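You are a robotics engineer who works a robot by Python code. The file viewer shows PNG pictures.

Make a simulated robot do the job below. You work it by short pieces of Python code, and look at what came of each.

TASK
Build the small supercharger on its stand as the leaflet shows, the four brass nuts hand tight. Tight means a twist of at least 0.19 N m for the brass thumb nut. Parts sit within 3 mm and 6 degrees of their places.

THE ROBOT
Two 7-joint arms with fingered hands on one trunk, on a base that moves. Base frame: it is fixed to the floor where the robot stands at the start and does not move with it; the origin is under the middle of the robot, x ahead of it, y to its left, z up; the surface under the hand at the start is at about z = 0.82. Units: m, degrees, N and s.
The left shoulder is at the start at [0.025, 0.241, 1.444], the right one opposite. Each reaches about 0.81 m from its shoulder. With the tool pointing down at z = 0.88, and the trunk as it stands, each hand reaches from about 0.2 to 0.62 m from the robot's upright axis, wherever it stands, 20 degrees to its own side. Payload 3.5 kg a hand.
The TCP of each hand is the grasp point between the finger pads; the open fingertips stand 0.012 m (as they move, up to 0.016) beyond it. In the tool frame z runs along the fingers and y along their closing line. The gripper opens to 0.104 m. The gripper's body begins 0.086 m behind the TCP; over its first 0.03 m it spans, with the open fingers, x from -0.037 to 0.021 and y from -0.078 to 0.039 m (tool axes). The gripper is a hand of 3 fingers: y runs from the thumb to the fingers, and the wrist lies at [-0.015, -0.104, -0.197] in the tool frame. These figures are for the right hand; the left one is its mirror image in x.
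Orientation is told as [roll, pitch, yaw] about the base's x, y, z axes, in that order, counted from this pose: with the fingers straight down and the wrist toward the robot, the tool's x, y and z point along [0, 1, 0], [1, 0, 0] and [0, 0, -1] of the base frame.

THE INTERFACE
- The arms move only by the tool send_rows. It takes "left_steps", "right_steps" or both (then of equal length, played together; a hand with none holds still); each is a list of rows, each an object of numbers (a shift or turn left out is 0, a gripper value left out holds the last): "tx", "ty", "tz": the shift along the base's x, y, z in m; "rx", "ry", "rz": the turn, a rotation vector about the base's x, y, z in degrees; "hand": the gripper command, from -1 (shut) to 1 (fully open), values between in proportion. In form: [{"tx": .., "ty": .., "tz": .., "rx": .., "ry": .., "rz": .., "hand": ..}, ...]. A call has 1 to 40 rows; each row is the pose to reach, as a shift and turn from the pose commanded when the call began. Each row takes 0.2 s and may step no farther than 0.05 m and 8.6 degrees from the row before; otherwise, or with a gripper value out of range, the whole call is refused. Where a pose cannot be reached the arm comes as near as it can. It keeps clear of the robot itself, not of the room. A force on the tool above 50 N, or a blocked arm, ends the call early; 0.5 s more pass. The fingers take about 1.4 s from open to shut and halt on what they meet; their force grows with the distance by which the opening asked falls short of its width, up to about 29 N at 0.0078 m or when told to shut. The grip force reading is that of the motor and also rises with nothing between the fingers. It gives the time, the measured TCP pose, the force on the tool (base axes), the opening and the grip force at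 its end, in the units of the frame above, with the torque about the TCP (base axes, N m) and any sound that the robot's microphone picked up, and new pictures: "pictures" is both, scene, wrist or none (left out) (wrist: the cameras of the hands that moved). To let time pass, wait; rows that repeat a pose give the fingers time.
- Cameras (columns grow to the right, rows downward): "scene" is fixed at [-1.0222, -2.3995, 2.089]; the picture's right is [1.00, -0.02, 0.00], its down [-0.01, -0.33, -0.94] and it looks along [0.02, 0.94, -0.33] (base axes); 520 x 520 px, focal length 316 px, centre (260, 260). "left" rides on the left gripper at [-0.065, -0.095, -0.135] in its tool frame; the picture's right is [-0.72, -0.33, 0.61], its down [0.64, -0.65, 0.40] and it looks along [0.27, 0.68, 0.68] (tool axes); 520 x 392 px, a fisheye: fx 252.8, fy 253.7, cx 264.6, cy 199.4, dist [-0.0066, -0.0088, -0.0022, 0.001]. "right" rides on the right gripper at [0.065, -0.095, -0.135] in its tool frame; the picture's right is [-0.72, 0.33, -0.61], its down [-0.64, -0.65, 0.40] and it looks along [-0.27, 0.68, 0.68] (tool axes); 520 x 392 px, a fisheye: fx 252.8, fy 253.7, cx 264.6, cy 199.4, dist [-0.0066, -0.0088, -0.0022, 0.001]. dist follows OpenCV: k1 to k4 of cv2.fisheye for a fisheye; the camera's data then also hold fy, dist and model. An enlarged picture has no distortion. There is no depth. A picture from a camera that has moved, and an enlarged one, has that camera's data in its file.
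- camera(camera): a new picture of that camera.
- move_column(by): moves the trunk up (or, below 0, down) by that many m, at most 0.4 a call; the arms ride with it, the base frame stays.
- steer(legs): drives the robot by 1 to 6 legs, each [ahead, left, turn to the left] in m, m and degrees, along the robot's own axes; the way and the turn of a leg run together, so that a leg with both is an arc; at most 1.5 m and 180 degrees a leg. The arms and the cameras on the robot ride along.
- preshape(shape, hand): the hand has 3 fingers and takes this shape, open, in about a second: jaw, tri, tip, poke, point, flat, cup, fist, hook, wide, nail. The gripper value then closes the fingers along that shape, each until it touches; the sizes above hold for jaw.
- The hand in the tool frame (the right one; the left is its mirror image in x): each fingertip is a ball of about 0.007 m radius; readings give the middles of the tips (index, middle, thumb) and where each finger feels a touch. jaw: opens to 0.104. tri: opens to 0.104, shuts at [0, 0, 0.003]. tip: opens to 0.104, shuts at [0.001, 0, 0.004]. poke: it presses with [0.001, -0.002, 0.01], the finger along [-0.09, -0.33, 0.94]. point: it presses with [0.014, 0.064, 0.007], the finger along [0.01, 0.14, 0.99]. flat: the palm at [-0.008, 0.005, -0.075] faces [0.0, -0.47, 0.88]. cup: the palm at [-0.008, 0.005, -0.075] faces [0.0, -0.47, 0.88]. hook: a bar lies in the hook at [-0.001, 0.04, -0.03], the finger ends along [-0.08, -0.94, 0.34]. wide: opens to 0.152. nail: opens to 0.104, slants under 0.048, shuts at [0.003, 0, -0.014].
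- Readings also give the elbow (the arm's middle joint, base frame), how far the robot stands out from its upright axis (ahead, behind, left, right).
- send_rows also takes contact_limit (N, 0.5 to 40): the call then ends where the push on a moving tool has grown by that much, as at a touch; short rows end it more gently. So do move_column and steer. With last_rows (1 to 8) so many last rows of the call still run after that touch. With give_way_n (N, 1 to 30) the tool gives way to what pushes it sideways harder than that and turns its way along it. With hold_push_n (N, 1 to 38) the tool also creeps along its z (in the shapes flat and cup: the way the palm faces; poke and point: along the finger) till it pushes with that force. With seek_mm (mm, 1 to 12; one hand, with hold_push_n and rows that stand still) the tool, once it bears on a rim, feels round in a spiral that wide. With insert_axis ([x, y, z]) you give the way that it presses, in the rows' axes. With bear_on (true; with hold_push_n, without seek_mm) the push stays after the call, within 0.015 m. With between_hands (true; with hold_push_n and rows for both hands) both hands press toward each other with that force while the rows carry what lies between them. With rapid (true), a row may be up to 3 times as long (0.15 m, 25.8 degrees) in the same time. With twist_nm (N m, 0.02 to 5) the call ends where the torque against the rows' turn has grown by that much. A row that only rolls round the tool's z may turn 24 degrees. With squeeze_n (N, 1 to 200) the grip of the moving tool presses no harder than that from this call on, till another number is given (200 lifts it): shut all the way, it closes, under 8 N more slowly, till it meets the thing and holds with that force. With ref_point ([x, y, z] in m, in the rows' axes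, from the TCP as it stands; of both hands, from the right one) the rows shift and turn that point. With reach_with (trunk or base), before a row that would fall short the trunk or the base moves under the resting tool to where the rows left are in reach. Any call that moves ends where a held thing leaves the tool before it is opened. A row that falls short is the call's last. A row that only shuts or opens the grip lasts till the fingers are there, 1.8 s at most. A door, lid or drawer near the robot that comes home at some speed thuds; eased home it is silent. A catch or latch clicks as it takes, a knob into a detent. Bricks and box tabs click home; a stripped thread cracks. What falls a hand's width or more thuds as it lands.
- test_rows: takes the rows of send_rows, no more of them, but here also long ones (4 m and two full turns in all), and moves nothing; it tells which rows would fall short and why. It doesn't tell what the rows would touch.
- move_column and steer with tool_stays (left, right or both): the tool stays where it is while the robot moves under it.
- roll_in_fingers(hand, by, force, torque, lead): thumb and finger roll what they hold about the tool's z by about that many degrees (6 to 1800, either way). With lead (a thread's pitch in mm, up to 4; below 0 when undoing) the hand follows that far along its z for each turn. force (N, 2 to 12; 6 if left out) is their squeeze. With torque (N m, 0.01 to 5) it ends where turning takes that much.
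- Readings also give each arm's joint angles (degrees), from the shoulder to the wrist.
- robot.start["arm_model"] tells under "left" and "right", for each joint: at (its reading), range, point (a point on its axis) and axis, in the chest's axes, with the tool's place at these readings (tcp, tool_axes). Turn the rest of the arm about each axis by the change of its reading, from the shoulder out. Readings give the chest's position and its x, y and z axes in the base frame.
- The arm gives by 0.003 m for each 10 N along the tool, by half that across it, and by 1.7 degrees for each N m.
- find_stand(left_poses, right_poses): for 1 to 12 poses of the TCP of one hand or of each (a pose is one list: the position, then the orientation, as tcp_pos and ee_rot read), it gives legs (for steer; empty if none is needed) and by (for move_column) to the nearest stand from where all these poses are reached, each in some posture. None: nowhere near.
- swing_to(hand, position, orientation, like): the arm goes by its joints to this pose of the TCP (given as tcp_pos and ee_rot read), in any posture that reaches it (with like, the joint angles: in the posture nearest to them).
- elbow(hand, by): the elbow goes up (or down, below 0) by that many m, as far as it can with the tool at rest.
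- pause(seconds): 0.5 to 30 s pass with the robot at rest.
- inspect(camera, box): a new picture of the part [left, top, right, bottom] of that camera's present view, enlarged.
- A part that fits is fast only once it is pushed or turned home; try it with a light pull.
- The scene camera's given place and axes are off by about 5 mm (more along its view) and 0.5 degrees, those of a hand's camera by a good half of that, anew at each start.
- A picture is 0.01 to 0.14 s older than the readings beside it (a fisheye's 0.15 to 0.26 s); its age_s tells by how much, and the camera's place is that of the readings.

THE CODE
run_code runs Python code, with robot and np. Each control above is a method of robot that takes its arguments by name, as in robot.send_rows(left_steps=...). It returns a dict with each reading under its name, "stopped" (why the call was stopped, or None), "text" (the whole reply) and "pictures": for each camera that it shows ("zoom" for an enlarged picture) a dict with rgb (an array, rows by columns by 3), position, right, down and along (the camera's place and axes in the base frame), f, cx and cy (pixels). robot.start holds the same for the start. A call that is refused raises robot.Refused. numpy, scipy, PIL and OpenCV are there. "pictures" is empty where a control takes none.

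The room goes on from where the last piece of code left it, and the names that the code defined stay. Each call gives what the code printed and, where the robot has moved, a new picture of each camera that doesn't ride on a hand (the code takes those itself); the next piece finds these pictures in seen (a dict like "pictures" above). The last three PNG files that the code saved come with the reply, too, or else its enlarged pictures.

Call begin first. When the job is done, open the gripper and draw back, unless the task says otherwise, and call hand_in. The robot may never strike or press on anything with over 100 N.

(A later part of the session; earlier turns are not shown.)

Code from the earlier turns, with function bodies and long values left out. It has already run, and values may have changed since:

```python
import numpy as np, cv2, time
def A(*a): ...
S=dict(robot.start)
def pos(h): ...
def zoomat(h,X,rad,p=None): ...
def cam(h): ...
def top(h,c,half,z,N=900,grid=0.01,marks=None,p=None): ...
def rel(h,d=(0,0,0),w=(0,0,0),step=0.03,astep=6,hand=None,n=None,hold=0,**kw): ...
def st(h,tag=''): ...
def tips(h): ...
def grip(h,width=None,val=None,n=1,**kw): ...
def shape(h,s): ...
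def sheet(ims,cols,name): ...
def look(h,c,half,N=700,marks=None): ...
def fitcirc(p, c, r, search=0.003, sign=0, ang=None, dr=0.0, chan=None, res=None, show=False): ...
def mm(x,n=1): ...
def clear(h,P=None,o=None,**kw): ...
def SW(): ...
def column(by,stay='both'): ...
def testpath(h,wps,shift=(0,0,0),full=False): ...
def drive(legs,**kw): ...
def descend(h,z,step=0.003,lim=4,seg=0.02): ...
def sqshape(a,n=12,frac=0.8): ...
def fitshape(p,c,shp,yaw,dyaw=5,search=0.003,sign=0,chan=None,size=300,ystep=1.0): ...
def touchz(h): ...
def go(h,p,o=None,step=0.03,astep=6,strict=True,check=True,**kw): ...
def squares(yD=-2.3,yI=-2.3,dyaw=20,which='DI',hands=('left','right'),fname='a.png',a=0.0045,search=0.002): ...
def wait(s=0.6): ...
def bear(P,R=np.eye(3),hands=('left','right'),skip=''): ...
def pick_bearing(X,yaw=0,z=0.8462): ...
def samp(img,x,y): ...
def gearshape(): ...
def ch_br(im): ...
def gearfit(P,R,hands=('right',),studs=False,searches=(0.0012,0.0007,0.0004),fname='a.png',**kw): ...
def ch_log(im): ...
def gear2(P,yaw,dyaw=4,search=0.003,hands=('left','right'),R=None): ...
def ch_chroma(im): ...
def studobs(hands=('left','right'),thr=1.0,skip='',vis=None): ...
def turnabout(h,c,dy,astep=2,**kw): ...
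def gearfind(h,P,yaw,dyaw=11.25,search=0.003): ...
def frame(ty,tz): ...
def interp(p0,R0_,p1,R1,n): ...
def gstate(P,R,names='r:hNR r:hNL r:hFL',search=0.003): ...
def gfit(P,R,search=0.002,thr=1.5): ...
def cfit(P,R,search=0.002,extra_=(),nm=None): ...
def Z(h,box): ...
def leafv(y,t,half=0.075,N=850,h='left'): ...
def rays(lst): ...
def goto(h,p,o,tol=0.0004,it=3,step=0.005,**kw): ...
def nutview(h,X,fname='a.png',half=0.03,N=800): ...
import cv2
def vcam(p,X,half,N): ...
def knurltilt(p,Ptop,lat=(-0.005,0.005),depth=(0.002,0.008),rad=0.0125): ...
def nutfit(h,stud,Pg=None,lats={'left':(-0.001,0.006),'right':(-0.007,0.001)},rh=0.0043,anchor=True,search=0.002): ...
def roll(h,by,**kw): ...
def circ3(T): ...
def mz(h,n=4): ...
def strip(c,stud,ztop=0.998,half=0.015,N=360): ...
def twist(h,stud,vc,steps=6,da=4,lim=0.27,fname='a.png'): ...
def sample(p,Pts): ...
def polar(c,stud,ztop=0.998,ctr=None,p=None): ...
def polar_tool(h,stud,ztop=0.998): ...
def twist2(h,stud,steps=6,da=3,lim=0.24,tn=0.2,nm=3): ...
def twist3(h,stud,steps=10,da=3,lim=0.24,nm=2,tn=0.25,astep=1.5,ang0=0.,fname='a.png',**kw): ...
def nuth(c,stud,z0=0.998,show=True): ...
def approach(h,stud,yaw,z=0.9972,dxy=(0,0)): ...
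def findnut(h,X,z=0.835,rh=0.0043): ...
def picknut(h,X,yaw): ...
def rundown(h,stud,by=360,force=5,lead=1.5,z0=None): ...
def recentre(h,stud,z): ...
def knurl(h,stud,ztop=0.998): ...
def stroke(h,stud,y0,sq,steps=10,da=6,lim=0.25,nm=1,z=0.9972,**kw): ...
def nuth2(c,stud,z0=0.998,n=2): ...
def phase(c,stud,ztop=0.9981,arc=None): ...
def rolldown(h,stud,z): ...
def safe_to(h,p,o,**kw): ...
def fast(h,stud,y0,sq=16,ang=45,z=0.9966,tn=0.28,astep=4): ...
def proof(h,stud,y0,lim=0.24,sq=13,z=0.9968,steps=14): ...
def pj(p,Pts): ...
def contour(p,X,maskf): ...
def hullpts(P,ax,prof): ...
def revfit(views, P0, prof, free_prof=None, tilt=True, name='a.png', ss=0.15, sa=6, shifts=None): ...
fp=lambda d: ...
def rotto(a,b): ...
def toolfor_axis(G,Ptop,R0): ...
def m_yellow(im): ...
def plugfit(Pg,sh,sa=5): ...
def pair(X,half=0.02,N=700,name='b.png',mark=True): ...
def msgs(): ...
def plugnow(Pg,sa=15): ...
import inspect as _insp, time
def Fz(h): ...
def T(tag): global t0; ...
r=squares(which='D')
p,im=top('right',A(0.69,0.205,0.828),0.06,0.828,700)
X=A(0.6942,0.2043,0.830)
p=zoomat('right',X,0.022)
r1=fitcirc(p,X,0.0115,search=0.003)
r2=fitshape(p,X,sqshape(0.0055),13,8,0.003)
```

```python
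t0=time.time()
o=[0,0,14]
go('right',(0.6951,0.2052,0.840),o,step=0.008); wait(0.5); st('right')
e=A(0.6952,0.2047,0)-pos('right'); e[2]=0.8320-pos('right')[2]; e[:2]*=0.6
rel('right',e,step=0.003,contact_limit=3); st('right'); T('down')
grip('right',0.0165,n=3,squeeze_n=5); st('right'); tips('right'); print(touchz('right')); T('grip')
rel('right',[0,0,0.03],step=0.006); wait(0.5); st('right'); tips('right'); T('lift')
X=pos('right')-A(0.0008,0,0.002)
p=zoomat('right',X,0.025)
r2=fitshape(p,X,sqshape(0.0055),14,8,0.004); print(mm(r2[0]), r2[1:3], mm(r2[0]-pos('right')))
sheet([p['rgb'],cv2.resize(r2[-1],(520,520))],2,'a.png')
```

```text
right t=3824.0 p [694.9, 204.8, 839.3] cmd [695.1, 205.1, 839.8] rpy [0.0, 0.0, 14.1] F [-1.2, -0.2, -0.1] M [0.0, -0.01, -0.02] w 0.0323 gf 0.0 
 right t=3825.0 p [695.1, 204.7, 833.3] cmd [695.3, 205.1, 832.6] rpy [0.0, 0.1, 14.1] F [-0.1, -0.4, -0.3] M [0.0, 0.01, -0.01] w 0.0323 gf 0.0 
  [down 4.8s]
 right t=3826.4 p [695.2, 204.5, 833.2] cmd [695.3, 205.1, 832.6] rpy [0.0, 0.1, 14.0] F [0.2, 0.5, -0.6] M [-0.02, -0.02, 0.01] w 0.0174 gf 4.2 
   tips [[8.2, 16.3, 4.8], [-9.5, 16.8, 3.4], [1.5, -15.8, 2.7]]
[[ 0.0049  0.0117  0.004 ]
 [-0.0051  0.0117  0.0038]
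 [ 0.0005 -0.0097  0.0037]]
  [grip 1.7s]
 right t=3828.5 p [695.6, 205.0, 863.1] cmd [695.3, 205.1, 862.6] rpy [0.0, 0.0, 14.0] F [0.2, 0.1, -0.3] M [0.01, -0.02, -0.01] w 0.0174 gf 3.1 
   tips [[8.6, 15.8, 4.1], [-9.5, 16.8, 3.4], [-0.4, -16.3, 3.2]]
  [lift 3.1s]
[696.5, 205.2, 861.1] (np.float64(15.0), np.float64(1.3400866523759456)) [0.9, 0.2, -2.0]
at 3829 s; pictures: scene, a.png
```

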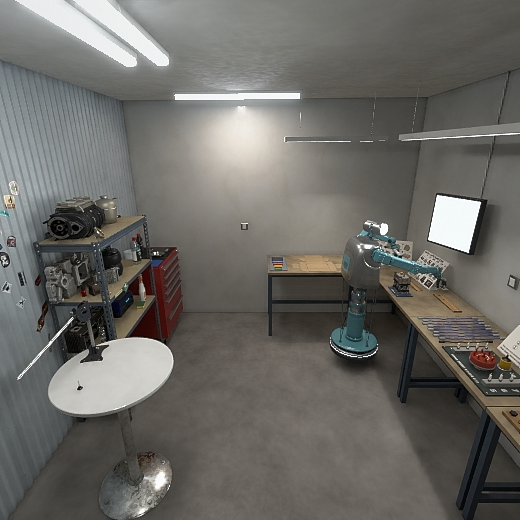

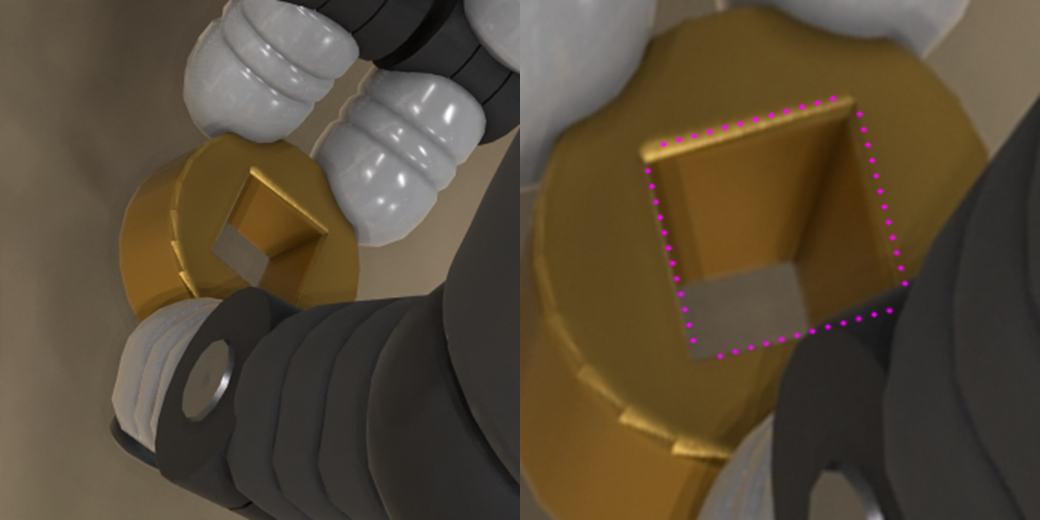

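```python
t0=time.time()
rel('right',[0,0,-0.024],step=0.006); rel('right',[0,0,-0.0062],step=0.002,contact_limit=2); st('right')
grip('right',0.027,n=2); st('right')
rel('right',[0,0,-0.003],step=0.001,contact_limit=1.5); st('right'); tips('right'); T('down')
grip('right',0.016,n=3,squeeze_n=5); st('right'); tips('right'); print(touchz('right')); T('grip')
rel('right',[0,0,0.03],step=0.006); wait(0.5); st('right'); tips('right'); print(touchz('right')); T('lift')
X=pos('right')-A(0.0,0,0.001)
p=zoomat('right',X,0.025)
r2=fitshape(p,X,sqshape(0.0055),14,8,0.004); print(mm(r2[0]), r2[1:3], mm(r2[0]-pos('right')))
sheet([p['rgb'],cv2.resize(r2[-1],(520,520))],2,'a.png')
```

```text
right t=3833.6 p [696.9, 205.0, 833.3] cmd [695.3, 205.1, 832.3] rpy [0.0, 0.0, 14.1] F [-1.0, 0.3, 0.1] M [0.02, 0.0, 0.01] w 0.0154 gf 1.3 
 right t=3835.0 p [697.0, 205.0, 833.2] cmd [695.3, 205.1, 832.3] rpy [0.0, 0.0, 14.1] F [-0.1, 0.5, -0.2] M [0.0, -0.01, 0.0] w 0.0248 gf 0.1 
 right t=3836.3 p [695.1, 204.4, 832.6] cmd [695.1, 204.4, 832.6] rpy [0.0, 0.0, 14.1] F [-0.6, 0.0, 1.3] M [-0.01, 0.02, -0.02] w 0.0251 gf 0.0 STOP:stopped in row 3 (right hand): the force on the tool changed by as much as was asked; the commanded pose now lies on the row's line, as far along as the tool got
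   tips [[7.5, 20.3, 4.4], [-9.2, 19.5, 4.9], [0.2, -21.0, 2.6]]
  [down 9.3s]
 right t=3837.5 p [695.2, 204.3, 832.3] cmd [695.1, 204.4, 832.6] rpy [0.0, 0.0, 14.1] F [0.5, 0.1, -0.3] M [0.02, -0.01, -0.01] w 0.022 gf 5.0 
   tips [[9.1, 16.7, 2.6], [-8.9, 17.8, 3.3], [-0.2, -16.3, 1.8]]
[[ 0.0047  0.0132  0.0026]
 [-0.0053  0.0122  0.0033]
 [ 0.0001 -0.0099  0.0022]]
  [grip 1.9s]
 right t=3839.7 p [697.1, 205.1, 864.1] cmd [696.2, 204.6, 863.4] rpy [0.0, 0.0, 14.1] F [0.1, -0.9, -0.5] M [-0.01, 0.02, 0.03] w 0.0219 gf 5.1 
   tips [[9.1, 16.7, 2.6], [-8.9, 17.8, 3.3], [-0.2, -16.3, 1.8]]
[[ 0.0046  0.0135  0.0028]
 [-0.0052  0.0121  0.0033]
 [ 0.     -0.0103  0.0017]]
  [lift 3.3s]
[697.9, 206.7, 863.1] (np.float64(15.8), np.float64(1.2722296859643278)) [0.8, 1.6, -1.0]
at 3840 s; pictures: scene, a.png
```

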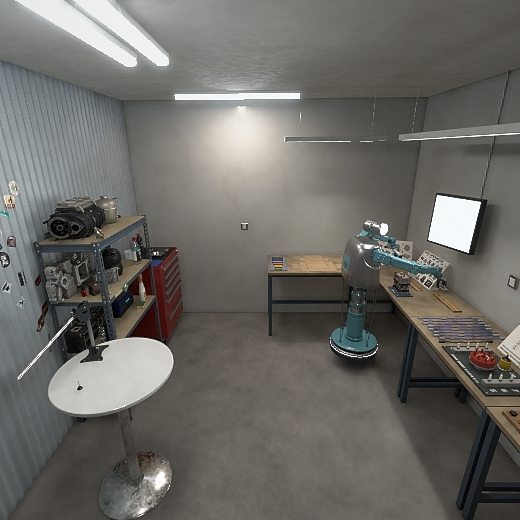

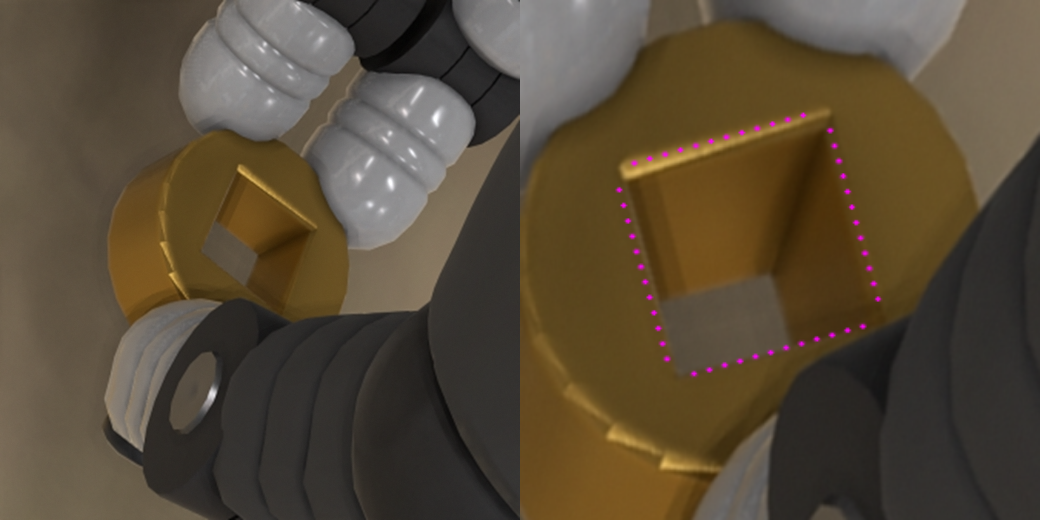

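```python
t0=time.time()
def gf(h): return S[h+'_finger_force']
wait(3); st('right'); tips('right'); print(touchz('right'))
if gf('right')>4 and S['right_width']>0.0205:
    o=[0,0,14]
    go('right',(0.68,0.20,0.90),o,step=0.012); go('right',(0.56,0.16,0.93),[0,0,5],step=0.02); st('right'); print(S['right_elbow'])
    print(clear('right',A(0.56,0.16,0.93),[0,0,5]))
    if gf('right')>4:
        go('right',(0.54,0.16,1.07),[0,0,0],step=0.02); st('right')
        column(0.13); st('right'); st('left'); T('col')
        go('left',(0.45,0.45,0.98),[0,0,-80]); 
        go('right',(0.40,0.215,1.07),[0,0,-3],step=0.02); wait(0.5); st('right'); tips('right')
        X=pos('right')-A(0,0,0.005)
        pair(X,0.07,700,'a.png')
```

```text
right t=3845.1 p [697.1, 205.1, 864.1] cmd [696.2, 204.6, 863.4] rpy [0.0, 0.0, 14.1] F [0.3, -0.3, 0.1] M [0.0, 0.01, 0.01] w 0.021 gf 4.4 
   tips [[9.1, 16.7, 2.6], [-8.9, 17.8, 3.3], [-0.2, -16.3, 1.8]]
[[ 0.0047  0.0134  0.0027]
 [-0.0055  0.0119  0.003 ]
 [-0.0003 -0.01    0.0022]]
 right t=3848.8 p [560.8, 161.3, 929.3] cmd [560.2, 160.3, 929.8] rpy [0.2, -0.2, 4.8] F [0.3, 0.9, -0.8] M [-0.01, 0.01, -0.03] w 0.0174 gf 4.5 
[0.2876, -0.0854, 1.1615]
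[(84, 'cam', 'FR'), (87, 'cam', 'shaft'), (94, 'brk', 'FR')]
 right t=3851.1 p [538.1, 160.5, 1070.0] cmd [539.6, 160.1, 1070.0] rpy [-0.1, 0.0, 0.1] F [0.8, 1.1, -0.7] M [-0.05, 0.0, 0.0] w 0.0171 gf 4.2 
   > right_touch: [[0.0053, 0.0122, 0.0041], [-0.0053, 0.0117, 0.0044], [0.0009, -0.0098, 0.0033]]
   > stops so far: 1, the hardest at 61 N
chest [0.0111, 0.3471, 1.3498]
 right t=3853.8 p [538.4, 160.4, 1069.6] cmd [538.4, 160.4, 1069.6] rpy [0.3, 0.1, 0.1] F [-0.1, -0.5, -0.3] M [0.01, -0.02, -0.02] w 0.0171 gf 3.8 
 left t=3853.8 p [430.2, 549.5, 999.0] cmd [430.2, 549.5, 999.0] rpy [0.2, 0.0, -60.0] F [0.2, -0.9, 0.3] M [-0.05, 0.01, 0.02] w 0.0001 gf 4.1 
  [col 19.0s]
 right t=3858.1 p [402.0, 212.8, 1068.4] cmd [400.8, 214.0, 1069.2] rpy [-0.1, 0.1, -3.1] F [-0.7, 0.1, 0.3] M [0.0, 0.02, 0.0] w 0.0171 gf 4.3 
   tips [[9.4, 15.9, 4.3], [-8.3, 16.0, 4.3], [1.3, -16.5, 3.8]]
at 3859 s; pictures: scene, a.png
```

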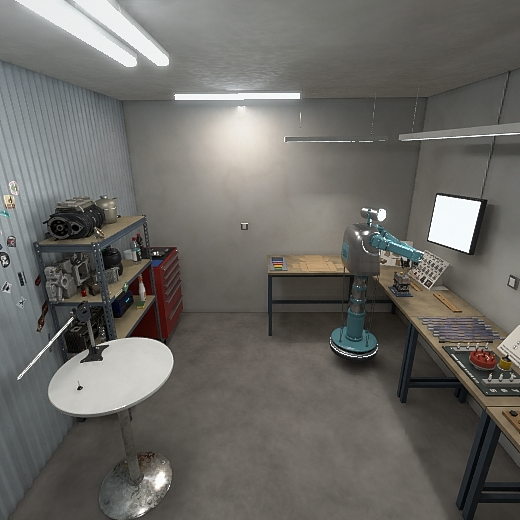

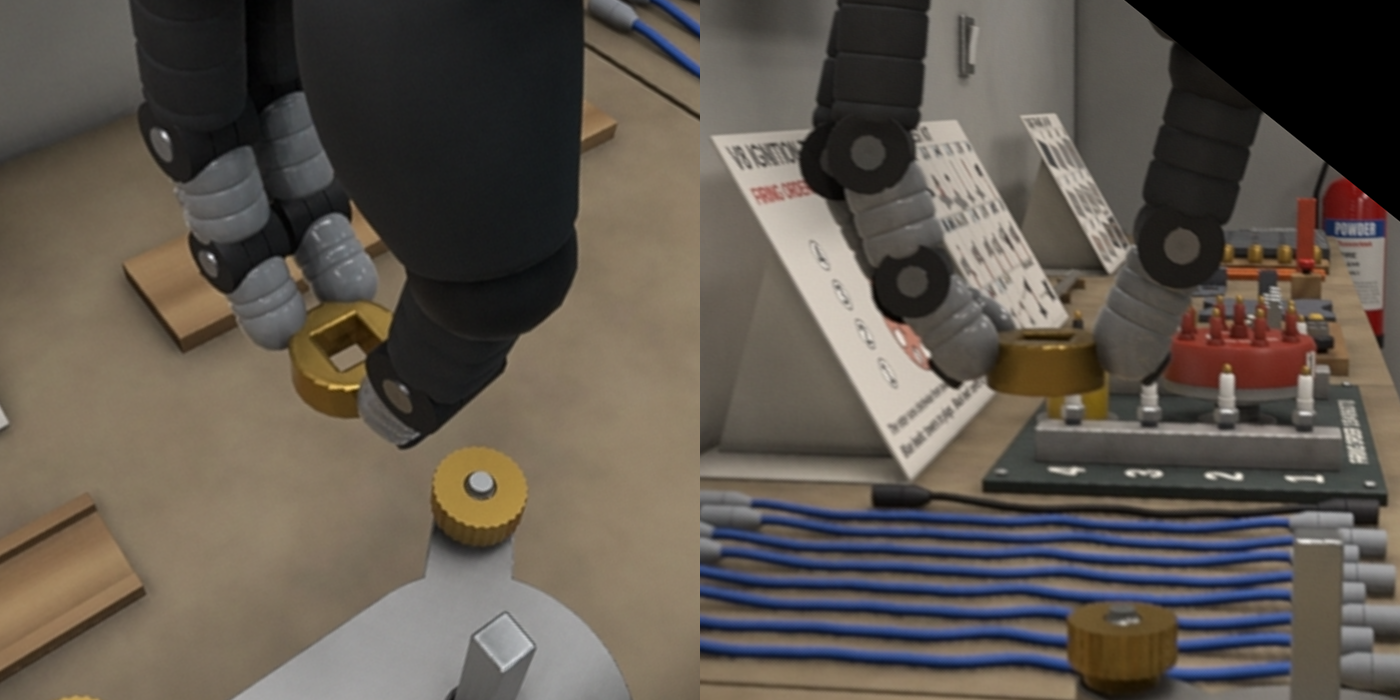

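```python
t0=time.time()
r=squares(which='D',dyaw=10,fname='c.png'); SD,yD=r['D']; T('sq')
X=pos('right')-A(0,0,0.003)
pr=zoomat('right',X,0.022); pl=zoomat('left',X,0.022)
r2=fitshape(pr,X,sqshape(0.0055),-2,8,0.004); print('hole',mm(r2[0]), r2[1:3], mm(r2[0]-pos('right')))
iml,d_,r_,dn_=vcam(pl,X,0.02,600); print('left cam',mm(np.array(pl['position'])),d_,r_)
iml=iml.copy()
for k in range(-20,21,5):
    cv2.line(iml,(300+k*15,0),(300+k*15,8),(0,255,255),1); cv2.line(iml,(0,300+k*15),(8,300+k*15),(0,255,255),1)
cv2.drawMarker(iml,(300,300),(0,255,255),cv2.MARKER_CROSS,12,1)
sheet([cv2.resize(r2[-1],(600,600)),iml],2,'a.png'); print(mm(X))
```

```text
D [347.9, 215.5, 1028.2] off [-0.1, -0.4, 0.2] [(-1.1, 1.6), (-1.1, 2.7)]
  [sq 25.9s]
hole [402.7, 213.1, 1065.4] (np.float64(-5.4), np.float64(1.9286821692012304)) [0.7, 0.3, -3.0]
left cam [370.4, 529.6, 1113.4] [ 0.09825363 -0.98394977 -0.14896001] [-0.99505133 -0.09936219  0.        ]
[402.0, 212.8, 1065.4]
at 3865 s; pictures: c.png, a.png
```

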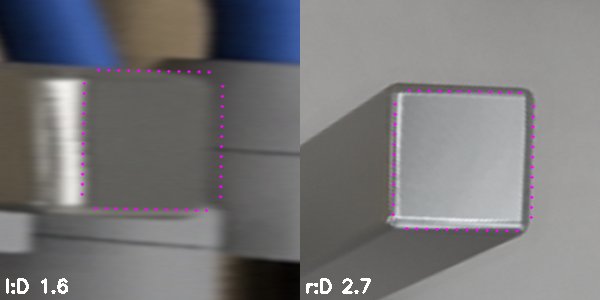

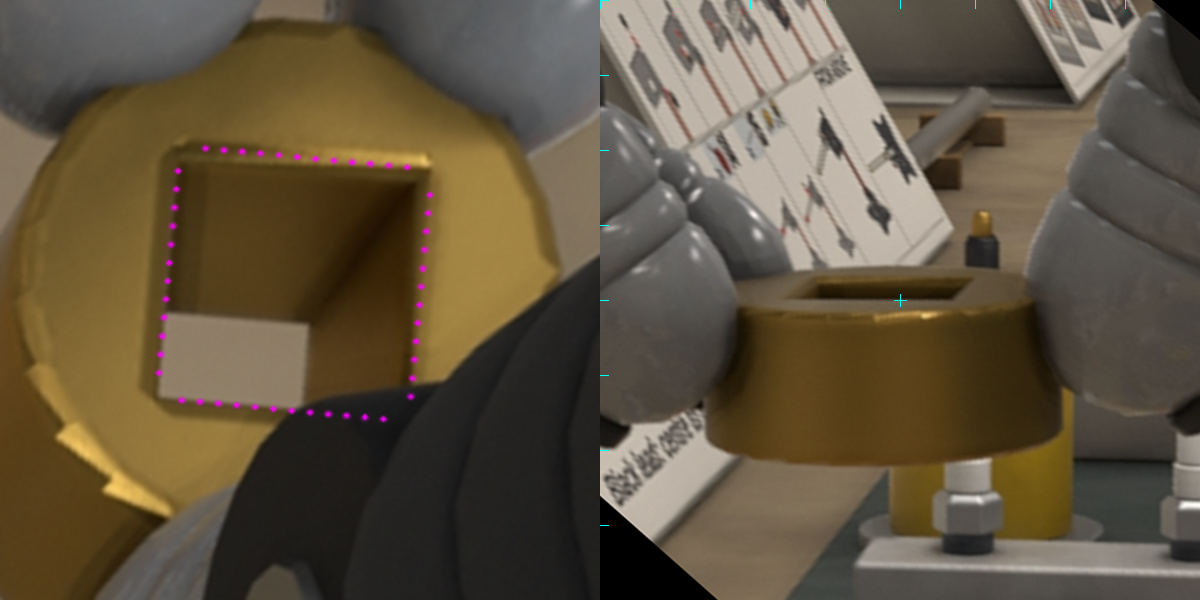

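```python
t0=time.time()
o=[0,0,0]
go('right',(0.3475,0.2148,1.06),o,step=0.012)
goto('right',(0.3475,0.2148,1.0425),o,it=2,step=0.004); T('move')
def sideview(X,half=0.02,h='left'):
    pl=zoomat(h,X,half*1.1); im,d_,r_,dn_=vcam(pl,X,half,600); im=im.copy(); s=300/half/1000
    for k in range(-int(half*1000),int(half*1000)+1):
        L=12 if k%5==0 else 5; q=int(round(300+k*s))
        cv2.line(im,(q,0),(q,L),(0,255,255),1); cv2.line(im,(0,q),(L,q),(0,255,255),1); cv2.line(im,(q,599),(q,599-L),(0,255,255),1)
    cv2.drawMarker(im,(300,300),(0,255,255),cv2.MARKER_CROSS,12,1); return im
X=pos('right')-A(0,0,0.0022)
pr=zoomat('right',X-A(0,0,0.008),0.024)
r2=fitshape(pr,X,sqshape(0.0055),-2,8,0.003); print('hole',mm(r2[0]), r2[1:3], mm(r2[0]-pos('right')))
sheet([pr['rgb'],cv2.resize(r2[-1],(600,600)),sideview(A(0.3479,0.2155,1.0282))],3,'a.png'); T('look')
```

```text
right t=3873.2 p [347.6, 213.7, 1041.1] cmd [347.3, 213.8, 1041.0] rpy [-0.2, -0.1, 0.2] F [-0.5, -0.6, -0.1] M [0.02, -0.05, 0.02] w 0.0179 gf 4.9 
  [move 12.3s]
hole [348.5, 214.5, 1038.9] (np.float64(1.9999999999999998), np.float64(1.8198790491725703)) [0.9, 0.8, -2.2]
  [look 9.9s]
at 3874 s; pictures: scene, a.png
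```

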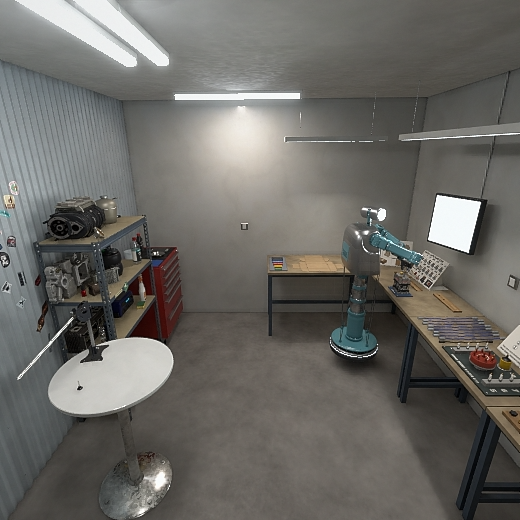

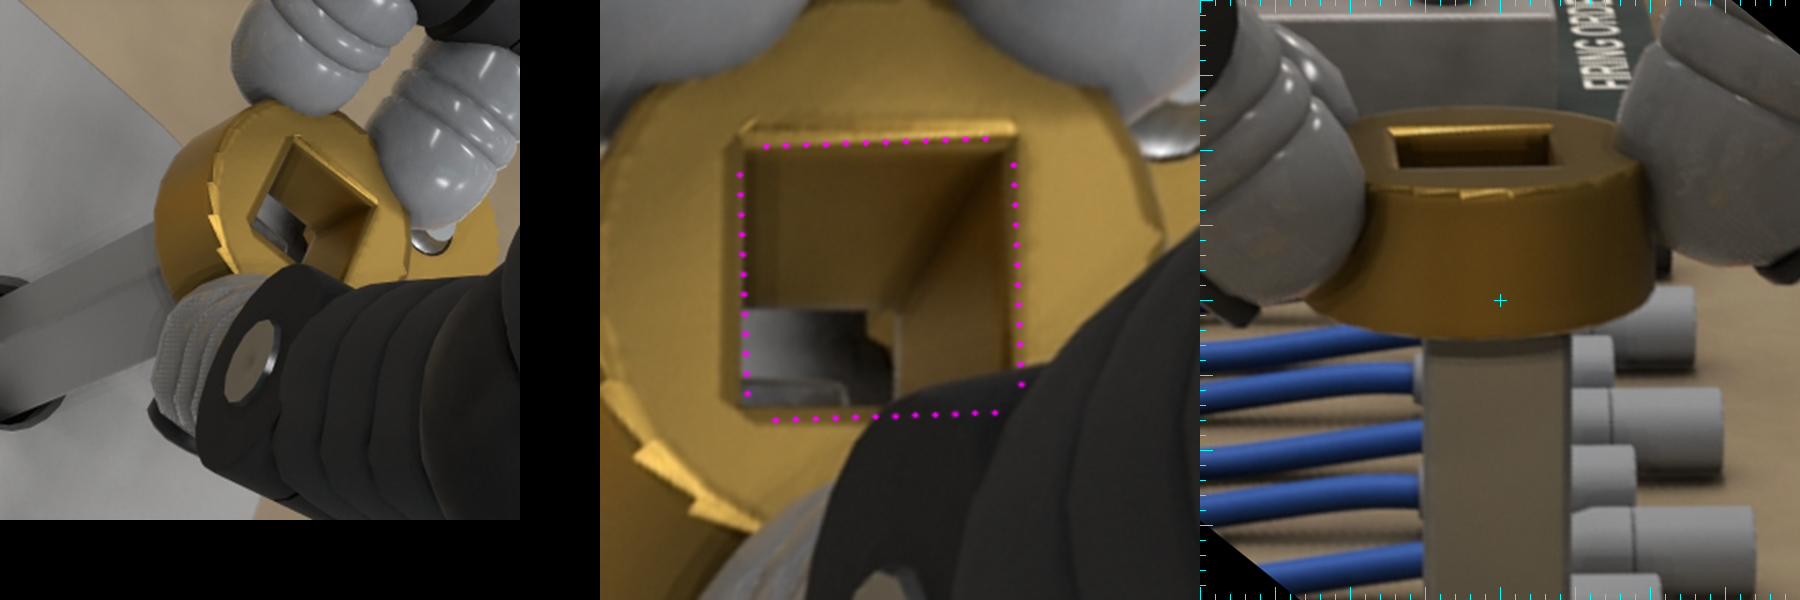

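```python
t0=time.time()
rel('right',[-0.0009,0.0004,0.0003],w=(0,0,-1.5),n=2); wait(0.5); st('right')
i0=sideview(A(0.3479,0.2155,1.0282))
rel('right',[0,0,-0.006],step=0.001,contact_limit=1.5); st('right'); T('down')
wait(0.5); st('right')
pr=zoomat('right',pos('right')-A(0,0,0.008),0.024)
sheet([i0,sideview(A(0.3479,0.2155,1.0282)),pr['rgb']],3,'a.png'); T('look')
```

```text
right t=3877.7 p [346.6, 215.0, 1042.5] cmd [346.4, 214.2, 1041.2] rpy [-0.1, -0.1, -1.4] F [-0.3, -0.3, 0.2] M [-0.02, 0.07, 0.02] w 0.0179 gf 5.0 
 right t=3879.8 p [346.2, 215.1, 1035.8] cmd [346.4, 214.2, 1035.2] rpy [-0.1, -0.1, -1.4] F [0.0, 0.5, -0.8] M [0.04, 0.01, -0.02] w 0.0179 gf 5.1 
  [down 18.6s]
 right t=3880.4 p [346.2, 215.1, 1035.9] cmd [346.4, 214.2, 1035.2] rpy [-0.1, -0.1, -1.4] F [-0.5, 0.4, -0.4] M [0.01, 0.02, 0.0] w 0.0179 gf 4.9 
  [look 9.8s]
at 3881 s; pictures: scene, a.png
```

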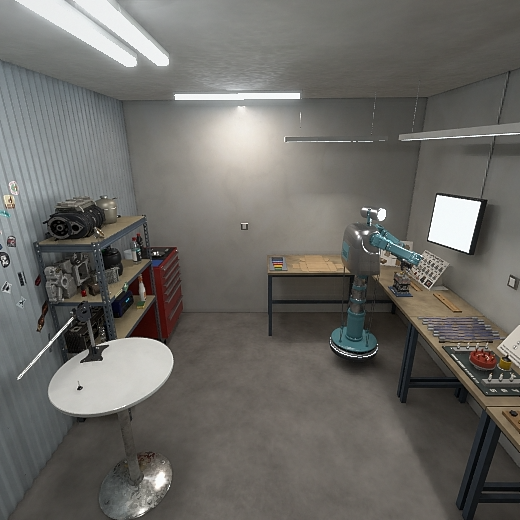

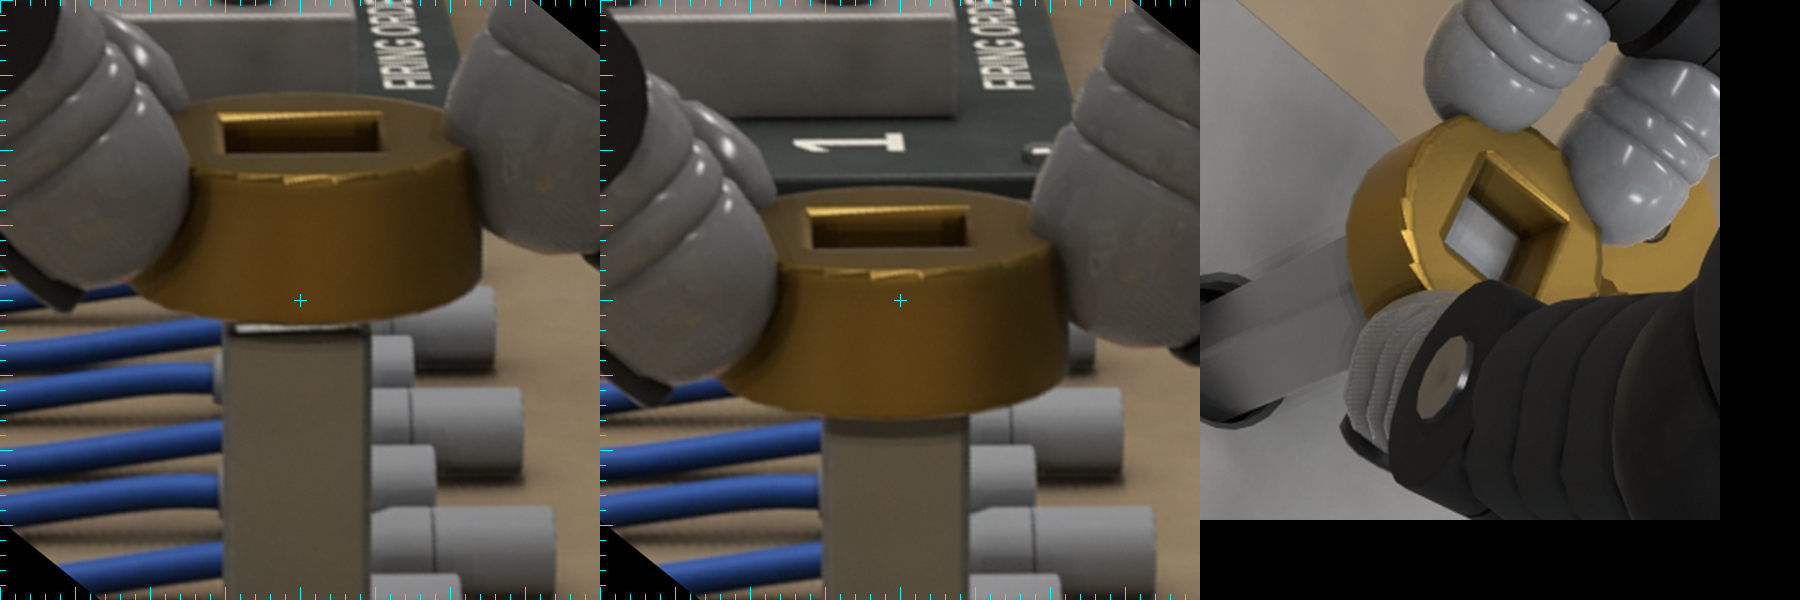

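```python
t0=time.time()
ok=descend('right',1.000,step=0.003,lim=2.5,seg=0.018); T('down')
if ok: ok=descend('right',0.9935,step=0.0012,lim=2.5,seg=0.018); T('down2')
wait(0.5); st('right'); tips('right'); print(touchz('right'))
pr=zoomat('right',pos('right')-A(0,0,0.008),0.035)
sheet([sideview(A(0.3479,0.2155,0.995),0.03),pr['rgb']],2,'a.png'); T('look')
```

```text
right t=3884.8 p [346.3, 215.2, 1018.6] cmd [346.4, 214.4, 1017.5] rpy [-0.2, -0.1, -1.4] F [0.0, -0.4, -0.1] M [0.02, 0.01, 0.0] w 0.018 gf 5.2 
 right t=3886.6 p [346.7, 215.3, 1001.2] cmd [346.4, 214.6, 1000.2] rpy [-0.1, -0.1, -1.4] F [-0.7, -0.3, -0.5] M [0.04, -0.02, -0.01] w 0.018 gf 5.0 
  [down 42.9s]
 right t=3888.9 p [346.7, 214.2, 995.1] cmd [346.7, 214.2, 995.1] rpy [-0.1, -0.1, -1.4] F [0.0, 0.1, 0.4] M [-0.01, 0.06, 0.0] w 0.0146 gf 2.4 STOP:stopped in row 6 (right hand): the force on the tool changed by as much as was asked; the commanded pose now lies on the row's line, as far along as the tool got
  [down2 33.0s]
 right t=3889.5 p [346.6, 214.3, 995.2] cmd [346.7, 214.2, 995.1] rpy [-0.1, -0.1, -1.4] F [-0.3, -0.1, 0.0] M [0.01, 0.03, 0.0] w 0.0152 gf 1.1 
   tips [[8.8, 15.1, 3.9], [-8.3, 14.2, 3.3], [-0.6, -13.9, 2.8]]
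[]
  [look 39.8s]
at 3890 s; pictures: scene, a.png
```

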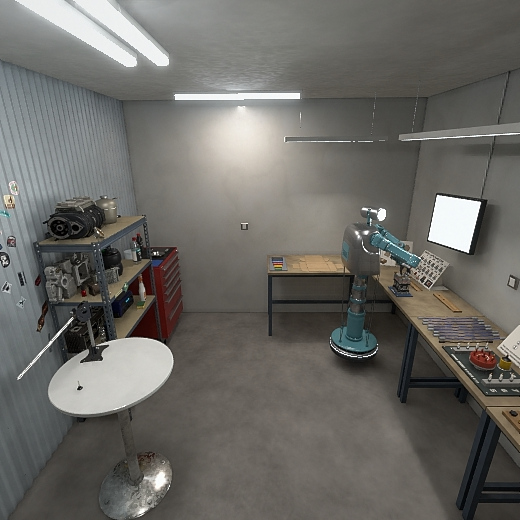

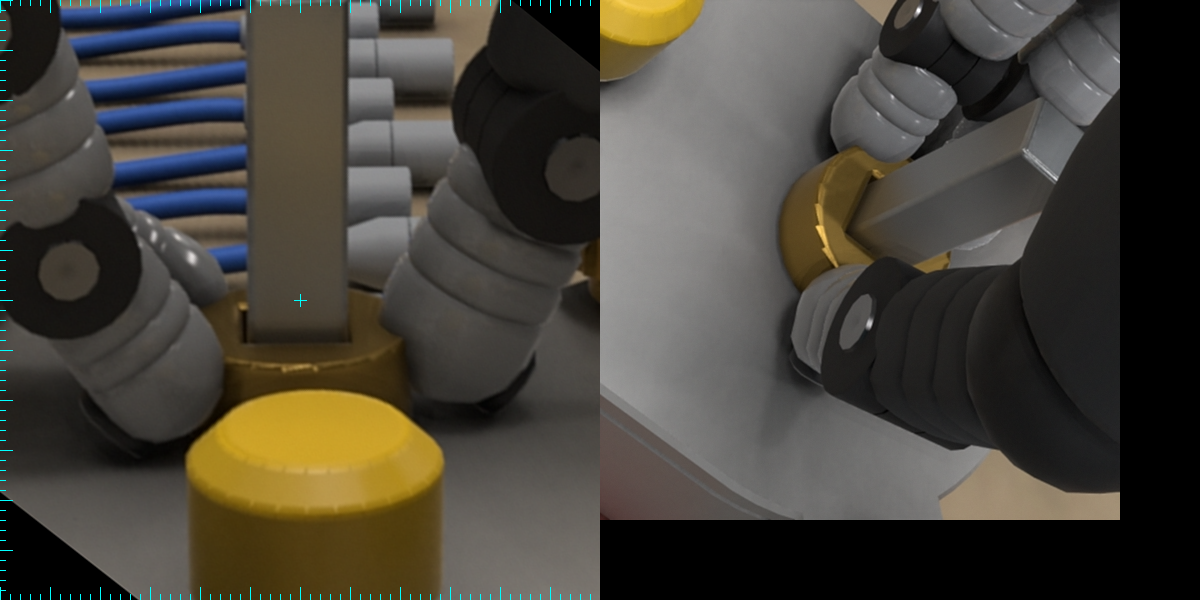

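```python
t0=time.time()
grip('right',0.034,n=1); st('right'); T('open')
rel('right',[0,0,0.075],step=0.015); st('right'); T('lift')
go('right',(0.40,0.20,1.08),[0,0,0]); wait(0.5)
i0=look('right',A(0.348,0.235,0.992),0.05,600)[1]
i1=sideview(A(0.3479,0.2155,0.995),0.03); T('look')
sheet([i0,i1],2,'a.png')
go('left',(0.47,0.42,1.02),[0,0,-20]); go('left',(0.50,0.50,1.0),[0,-20,0]); wait(0.5); st('left')
p=cam('left'); sheet([cv2.resize(p['rgb'],(1040,784))],1,'b.png'); T('leaf')
```

```text
right t=3893.5 p [346.5, 214.2, 995.2] cmd [346.7, 214.2, 995.1] rpy [-0.1, -0.1, -1.4] F [-0.5, 0.1, 0.9] M [-0.01, -0.01, -0.02] w 0.0323 gf 0.1 
  [open 91.7s]
 right t=3895.1 p [347.4, 215.1, 1070.5] cmd [347.0, 214.6, 1070.3] rpy [-0.1, -0.1, -1.4] F [0.0, 0.2, 0.2] M [0.0, -0.01, -0.02] w 0.0323 gf 0.0 
  [lift 12.9s]
  [look 10.5s]
 left t=3903.2 p [498.4, 499.6, 999.7] cmd [499.6, 500.0, 999.9] rpy [0.1, -19.9, -0.3] F [0.3, -0.2, -0.3] M [0.0, -0.01, 0.07] w 0.0001 gf 4.2 
  [leaf 8.7s]
at 3904 s; pictures: scene, a.png, b.png
```

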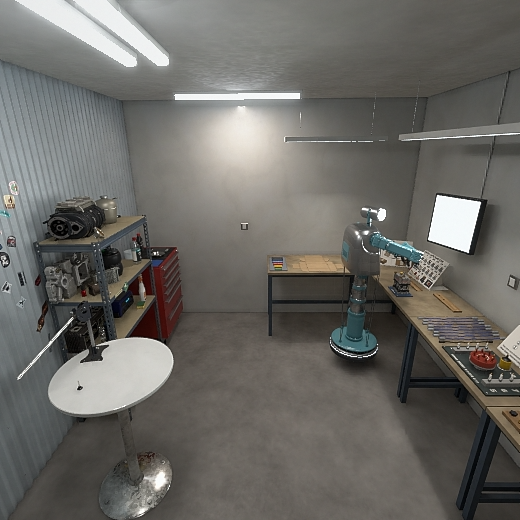

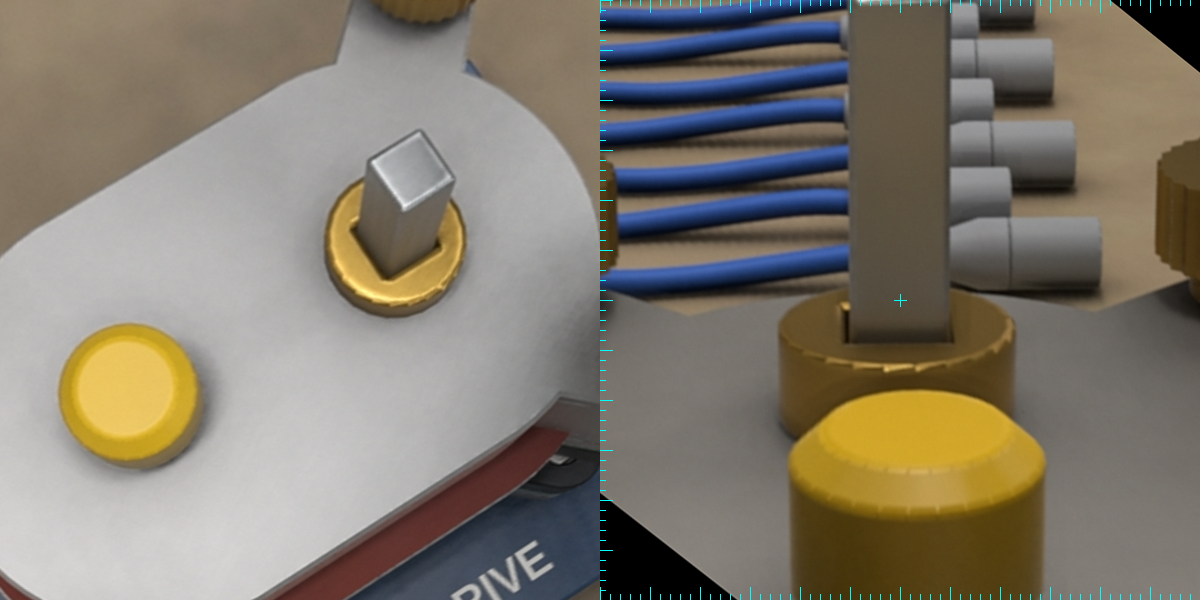

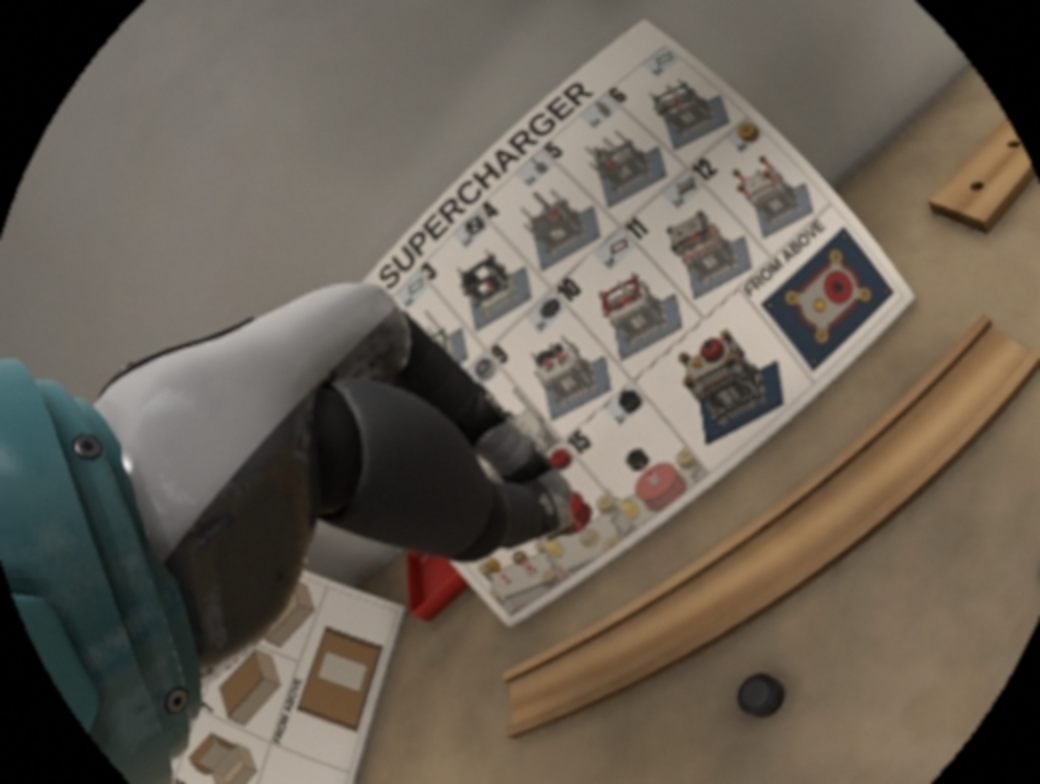

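```python
t0=time.time()
go('left',(0.52,0.68,1.0),[0,-20,0]); wait(0.5); st('left')
p=cam('left')
Xl=A(0.66,0.585,0.865)
z=zoomat('left',Xl,0.075,p); im=vcam(z,Xl,0.075,850)[0]
Xl2=A(0.66,0.66,0.865)
z=zoomat('left',Xl2,0.06,p); im2=vcam(z,Xl2,0.06,850)[0]
sheet([im2,im],2,'a.png'); T('leaf')
print(S['robot x, y, heading'],S['chest position'],S['stands out'])
```

```text
 left t=3908.1 p [520.2, 682.3, 999.0] cmd [520.2, 680.5, 999.9] rpy [0.1, -19.9, -0.4] F [0.2, -0.1, 0.9] M [0.02, -0.01, 0.03] w 0.0001 gf 4.6 
  [leaf 11.1s]
[-0.0012, 0.3468, 0.7] [0.0109, 0.3472, 1.349] [0.556, 0.24, 0.57, 0.504]
at 3909 s; pictures: scene, a.png
```

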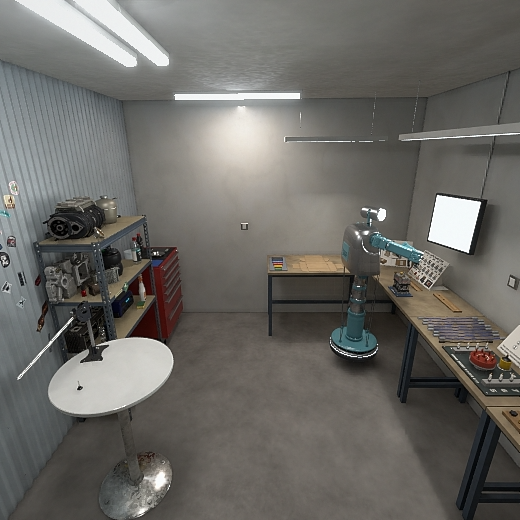

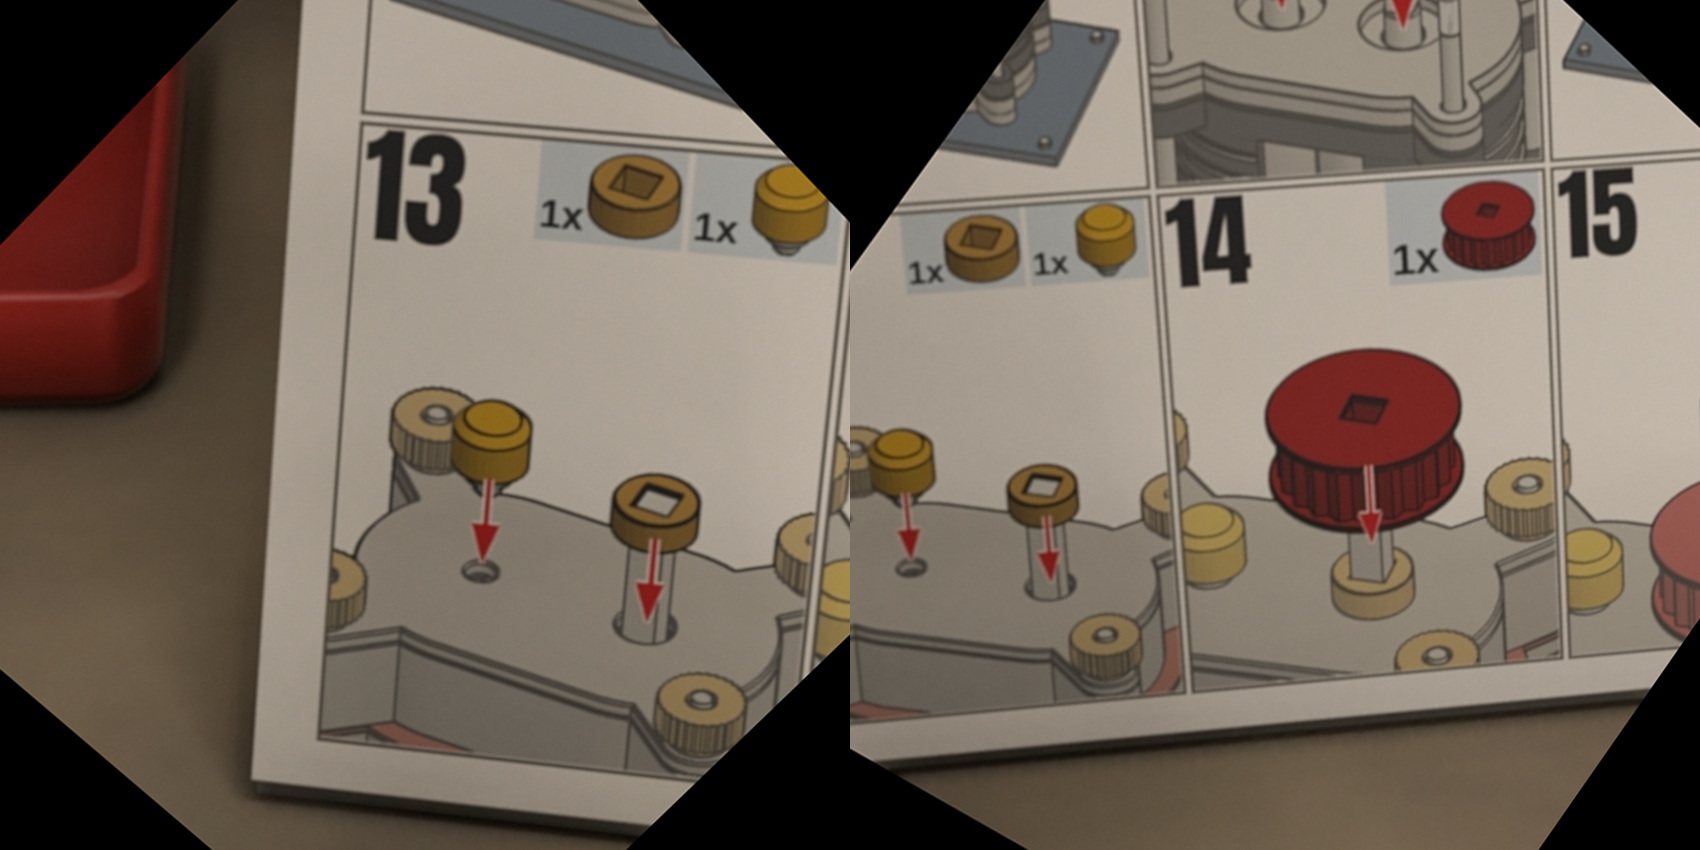

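```python
t0=time.time()
go('left',(0.42,0.72,1.12),[0,0,10])
drive([[0,0.09,0]],tool_stays='both'); T('drive')
shape('left','tri'); grip('left',0.075,n=1,squeeze_n=8)
print(testpath('left',[((0.30,0.95,1.15),[0,0,30]),((0.27,1.10,1.15),[0,0,30])]))
go('left',(0.30,0.95,1.15),[0,0,30]); go('left',(0.27,1.08,1.15),[0,0,30]); wait(0.6); st('left'); print(S['left_elbow'],S['chest position'])
p=cam('left'); 
pz,im=top('left',A(0.345,1.20,0.845),0.16,0.845,784)
sheet([cv2.resize(p['rgb'],(1040,784)),im],2,'a.png'); T('look')
```

```text
base [-0.0067, 0.4341, 0.9] None
   > stops so far: 1, the hardest at 61 N
  [drive 8.3s]
every row is in reach
 left t=3922.7 p [269.4, 1078.2, 1146.9] cmd [269.9, 1079.6, 1148.9] rpy [0.0, 0.1, 30.0] F [0.2, 0.2, 0.9] M [-0.02, 0.0, -0.01] w 0.0758 gf 0.2 
[-0.0915, 0.9536, 1.339] [0.0114, 0.4344, 1.3405]
  [look 12.1s]
at 3923 s; pictures: scene
```

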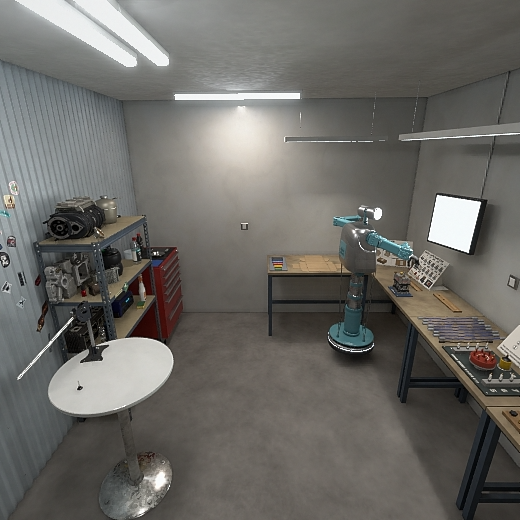

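```python
t0=time.time()
sheet([cv2.resize(p['rgb'],(1040,784))],1,'a.png'); sheet([im],1,'b.png')
for y_ in (20,35,50,65):
    print(y_,testpath('left',[((0.345,1.222,0.95),[0,0,y_]),((0.345,1.222,0.84),[0,0,y_])]))
T('test')
```

```text
20 left hand would fall short: row 1, 2 (row 1: joint 5 at its end (1 is at the shoulder); short by 0.015 m and 1.0 degrees; the last pose is in reach with the trunk moved by -0.15 m; with reach_with the robot looks for a place from which the rows are in reach)
35 left hand would fall short: row 2 (row 2: the arm is stretched; short by 0.092 m and 0.0 degrees; the last pose is in reach with the trunk moved by -0.2 m; with reach_with the robot looks for a place from which the rows are in reach)
50 left hand would fall short: row 2 (row 2: the arm is stretched; short by 0.06 m and 0.0 degrees; the last pose is in reach with the trunk moved by -0.15 m; with reach_with the robot looks for a place from which the rows are in reach)
65 left hand would fall short: row 2 (row 2: the arm is stretched; short by 0.048 m and 0.0 degrees; the last pose is in reach with the trunk moved by -0.15 m; with reach_with the robot looks for a place from which the rows are in reach)
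  [test 2.9s]
at 3923 s; pictures: scene, a.png, b.png
```

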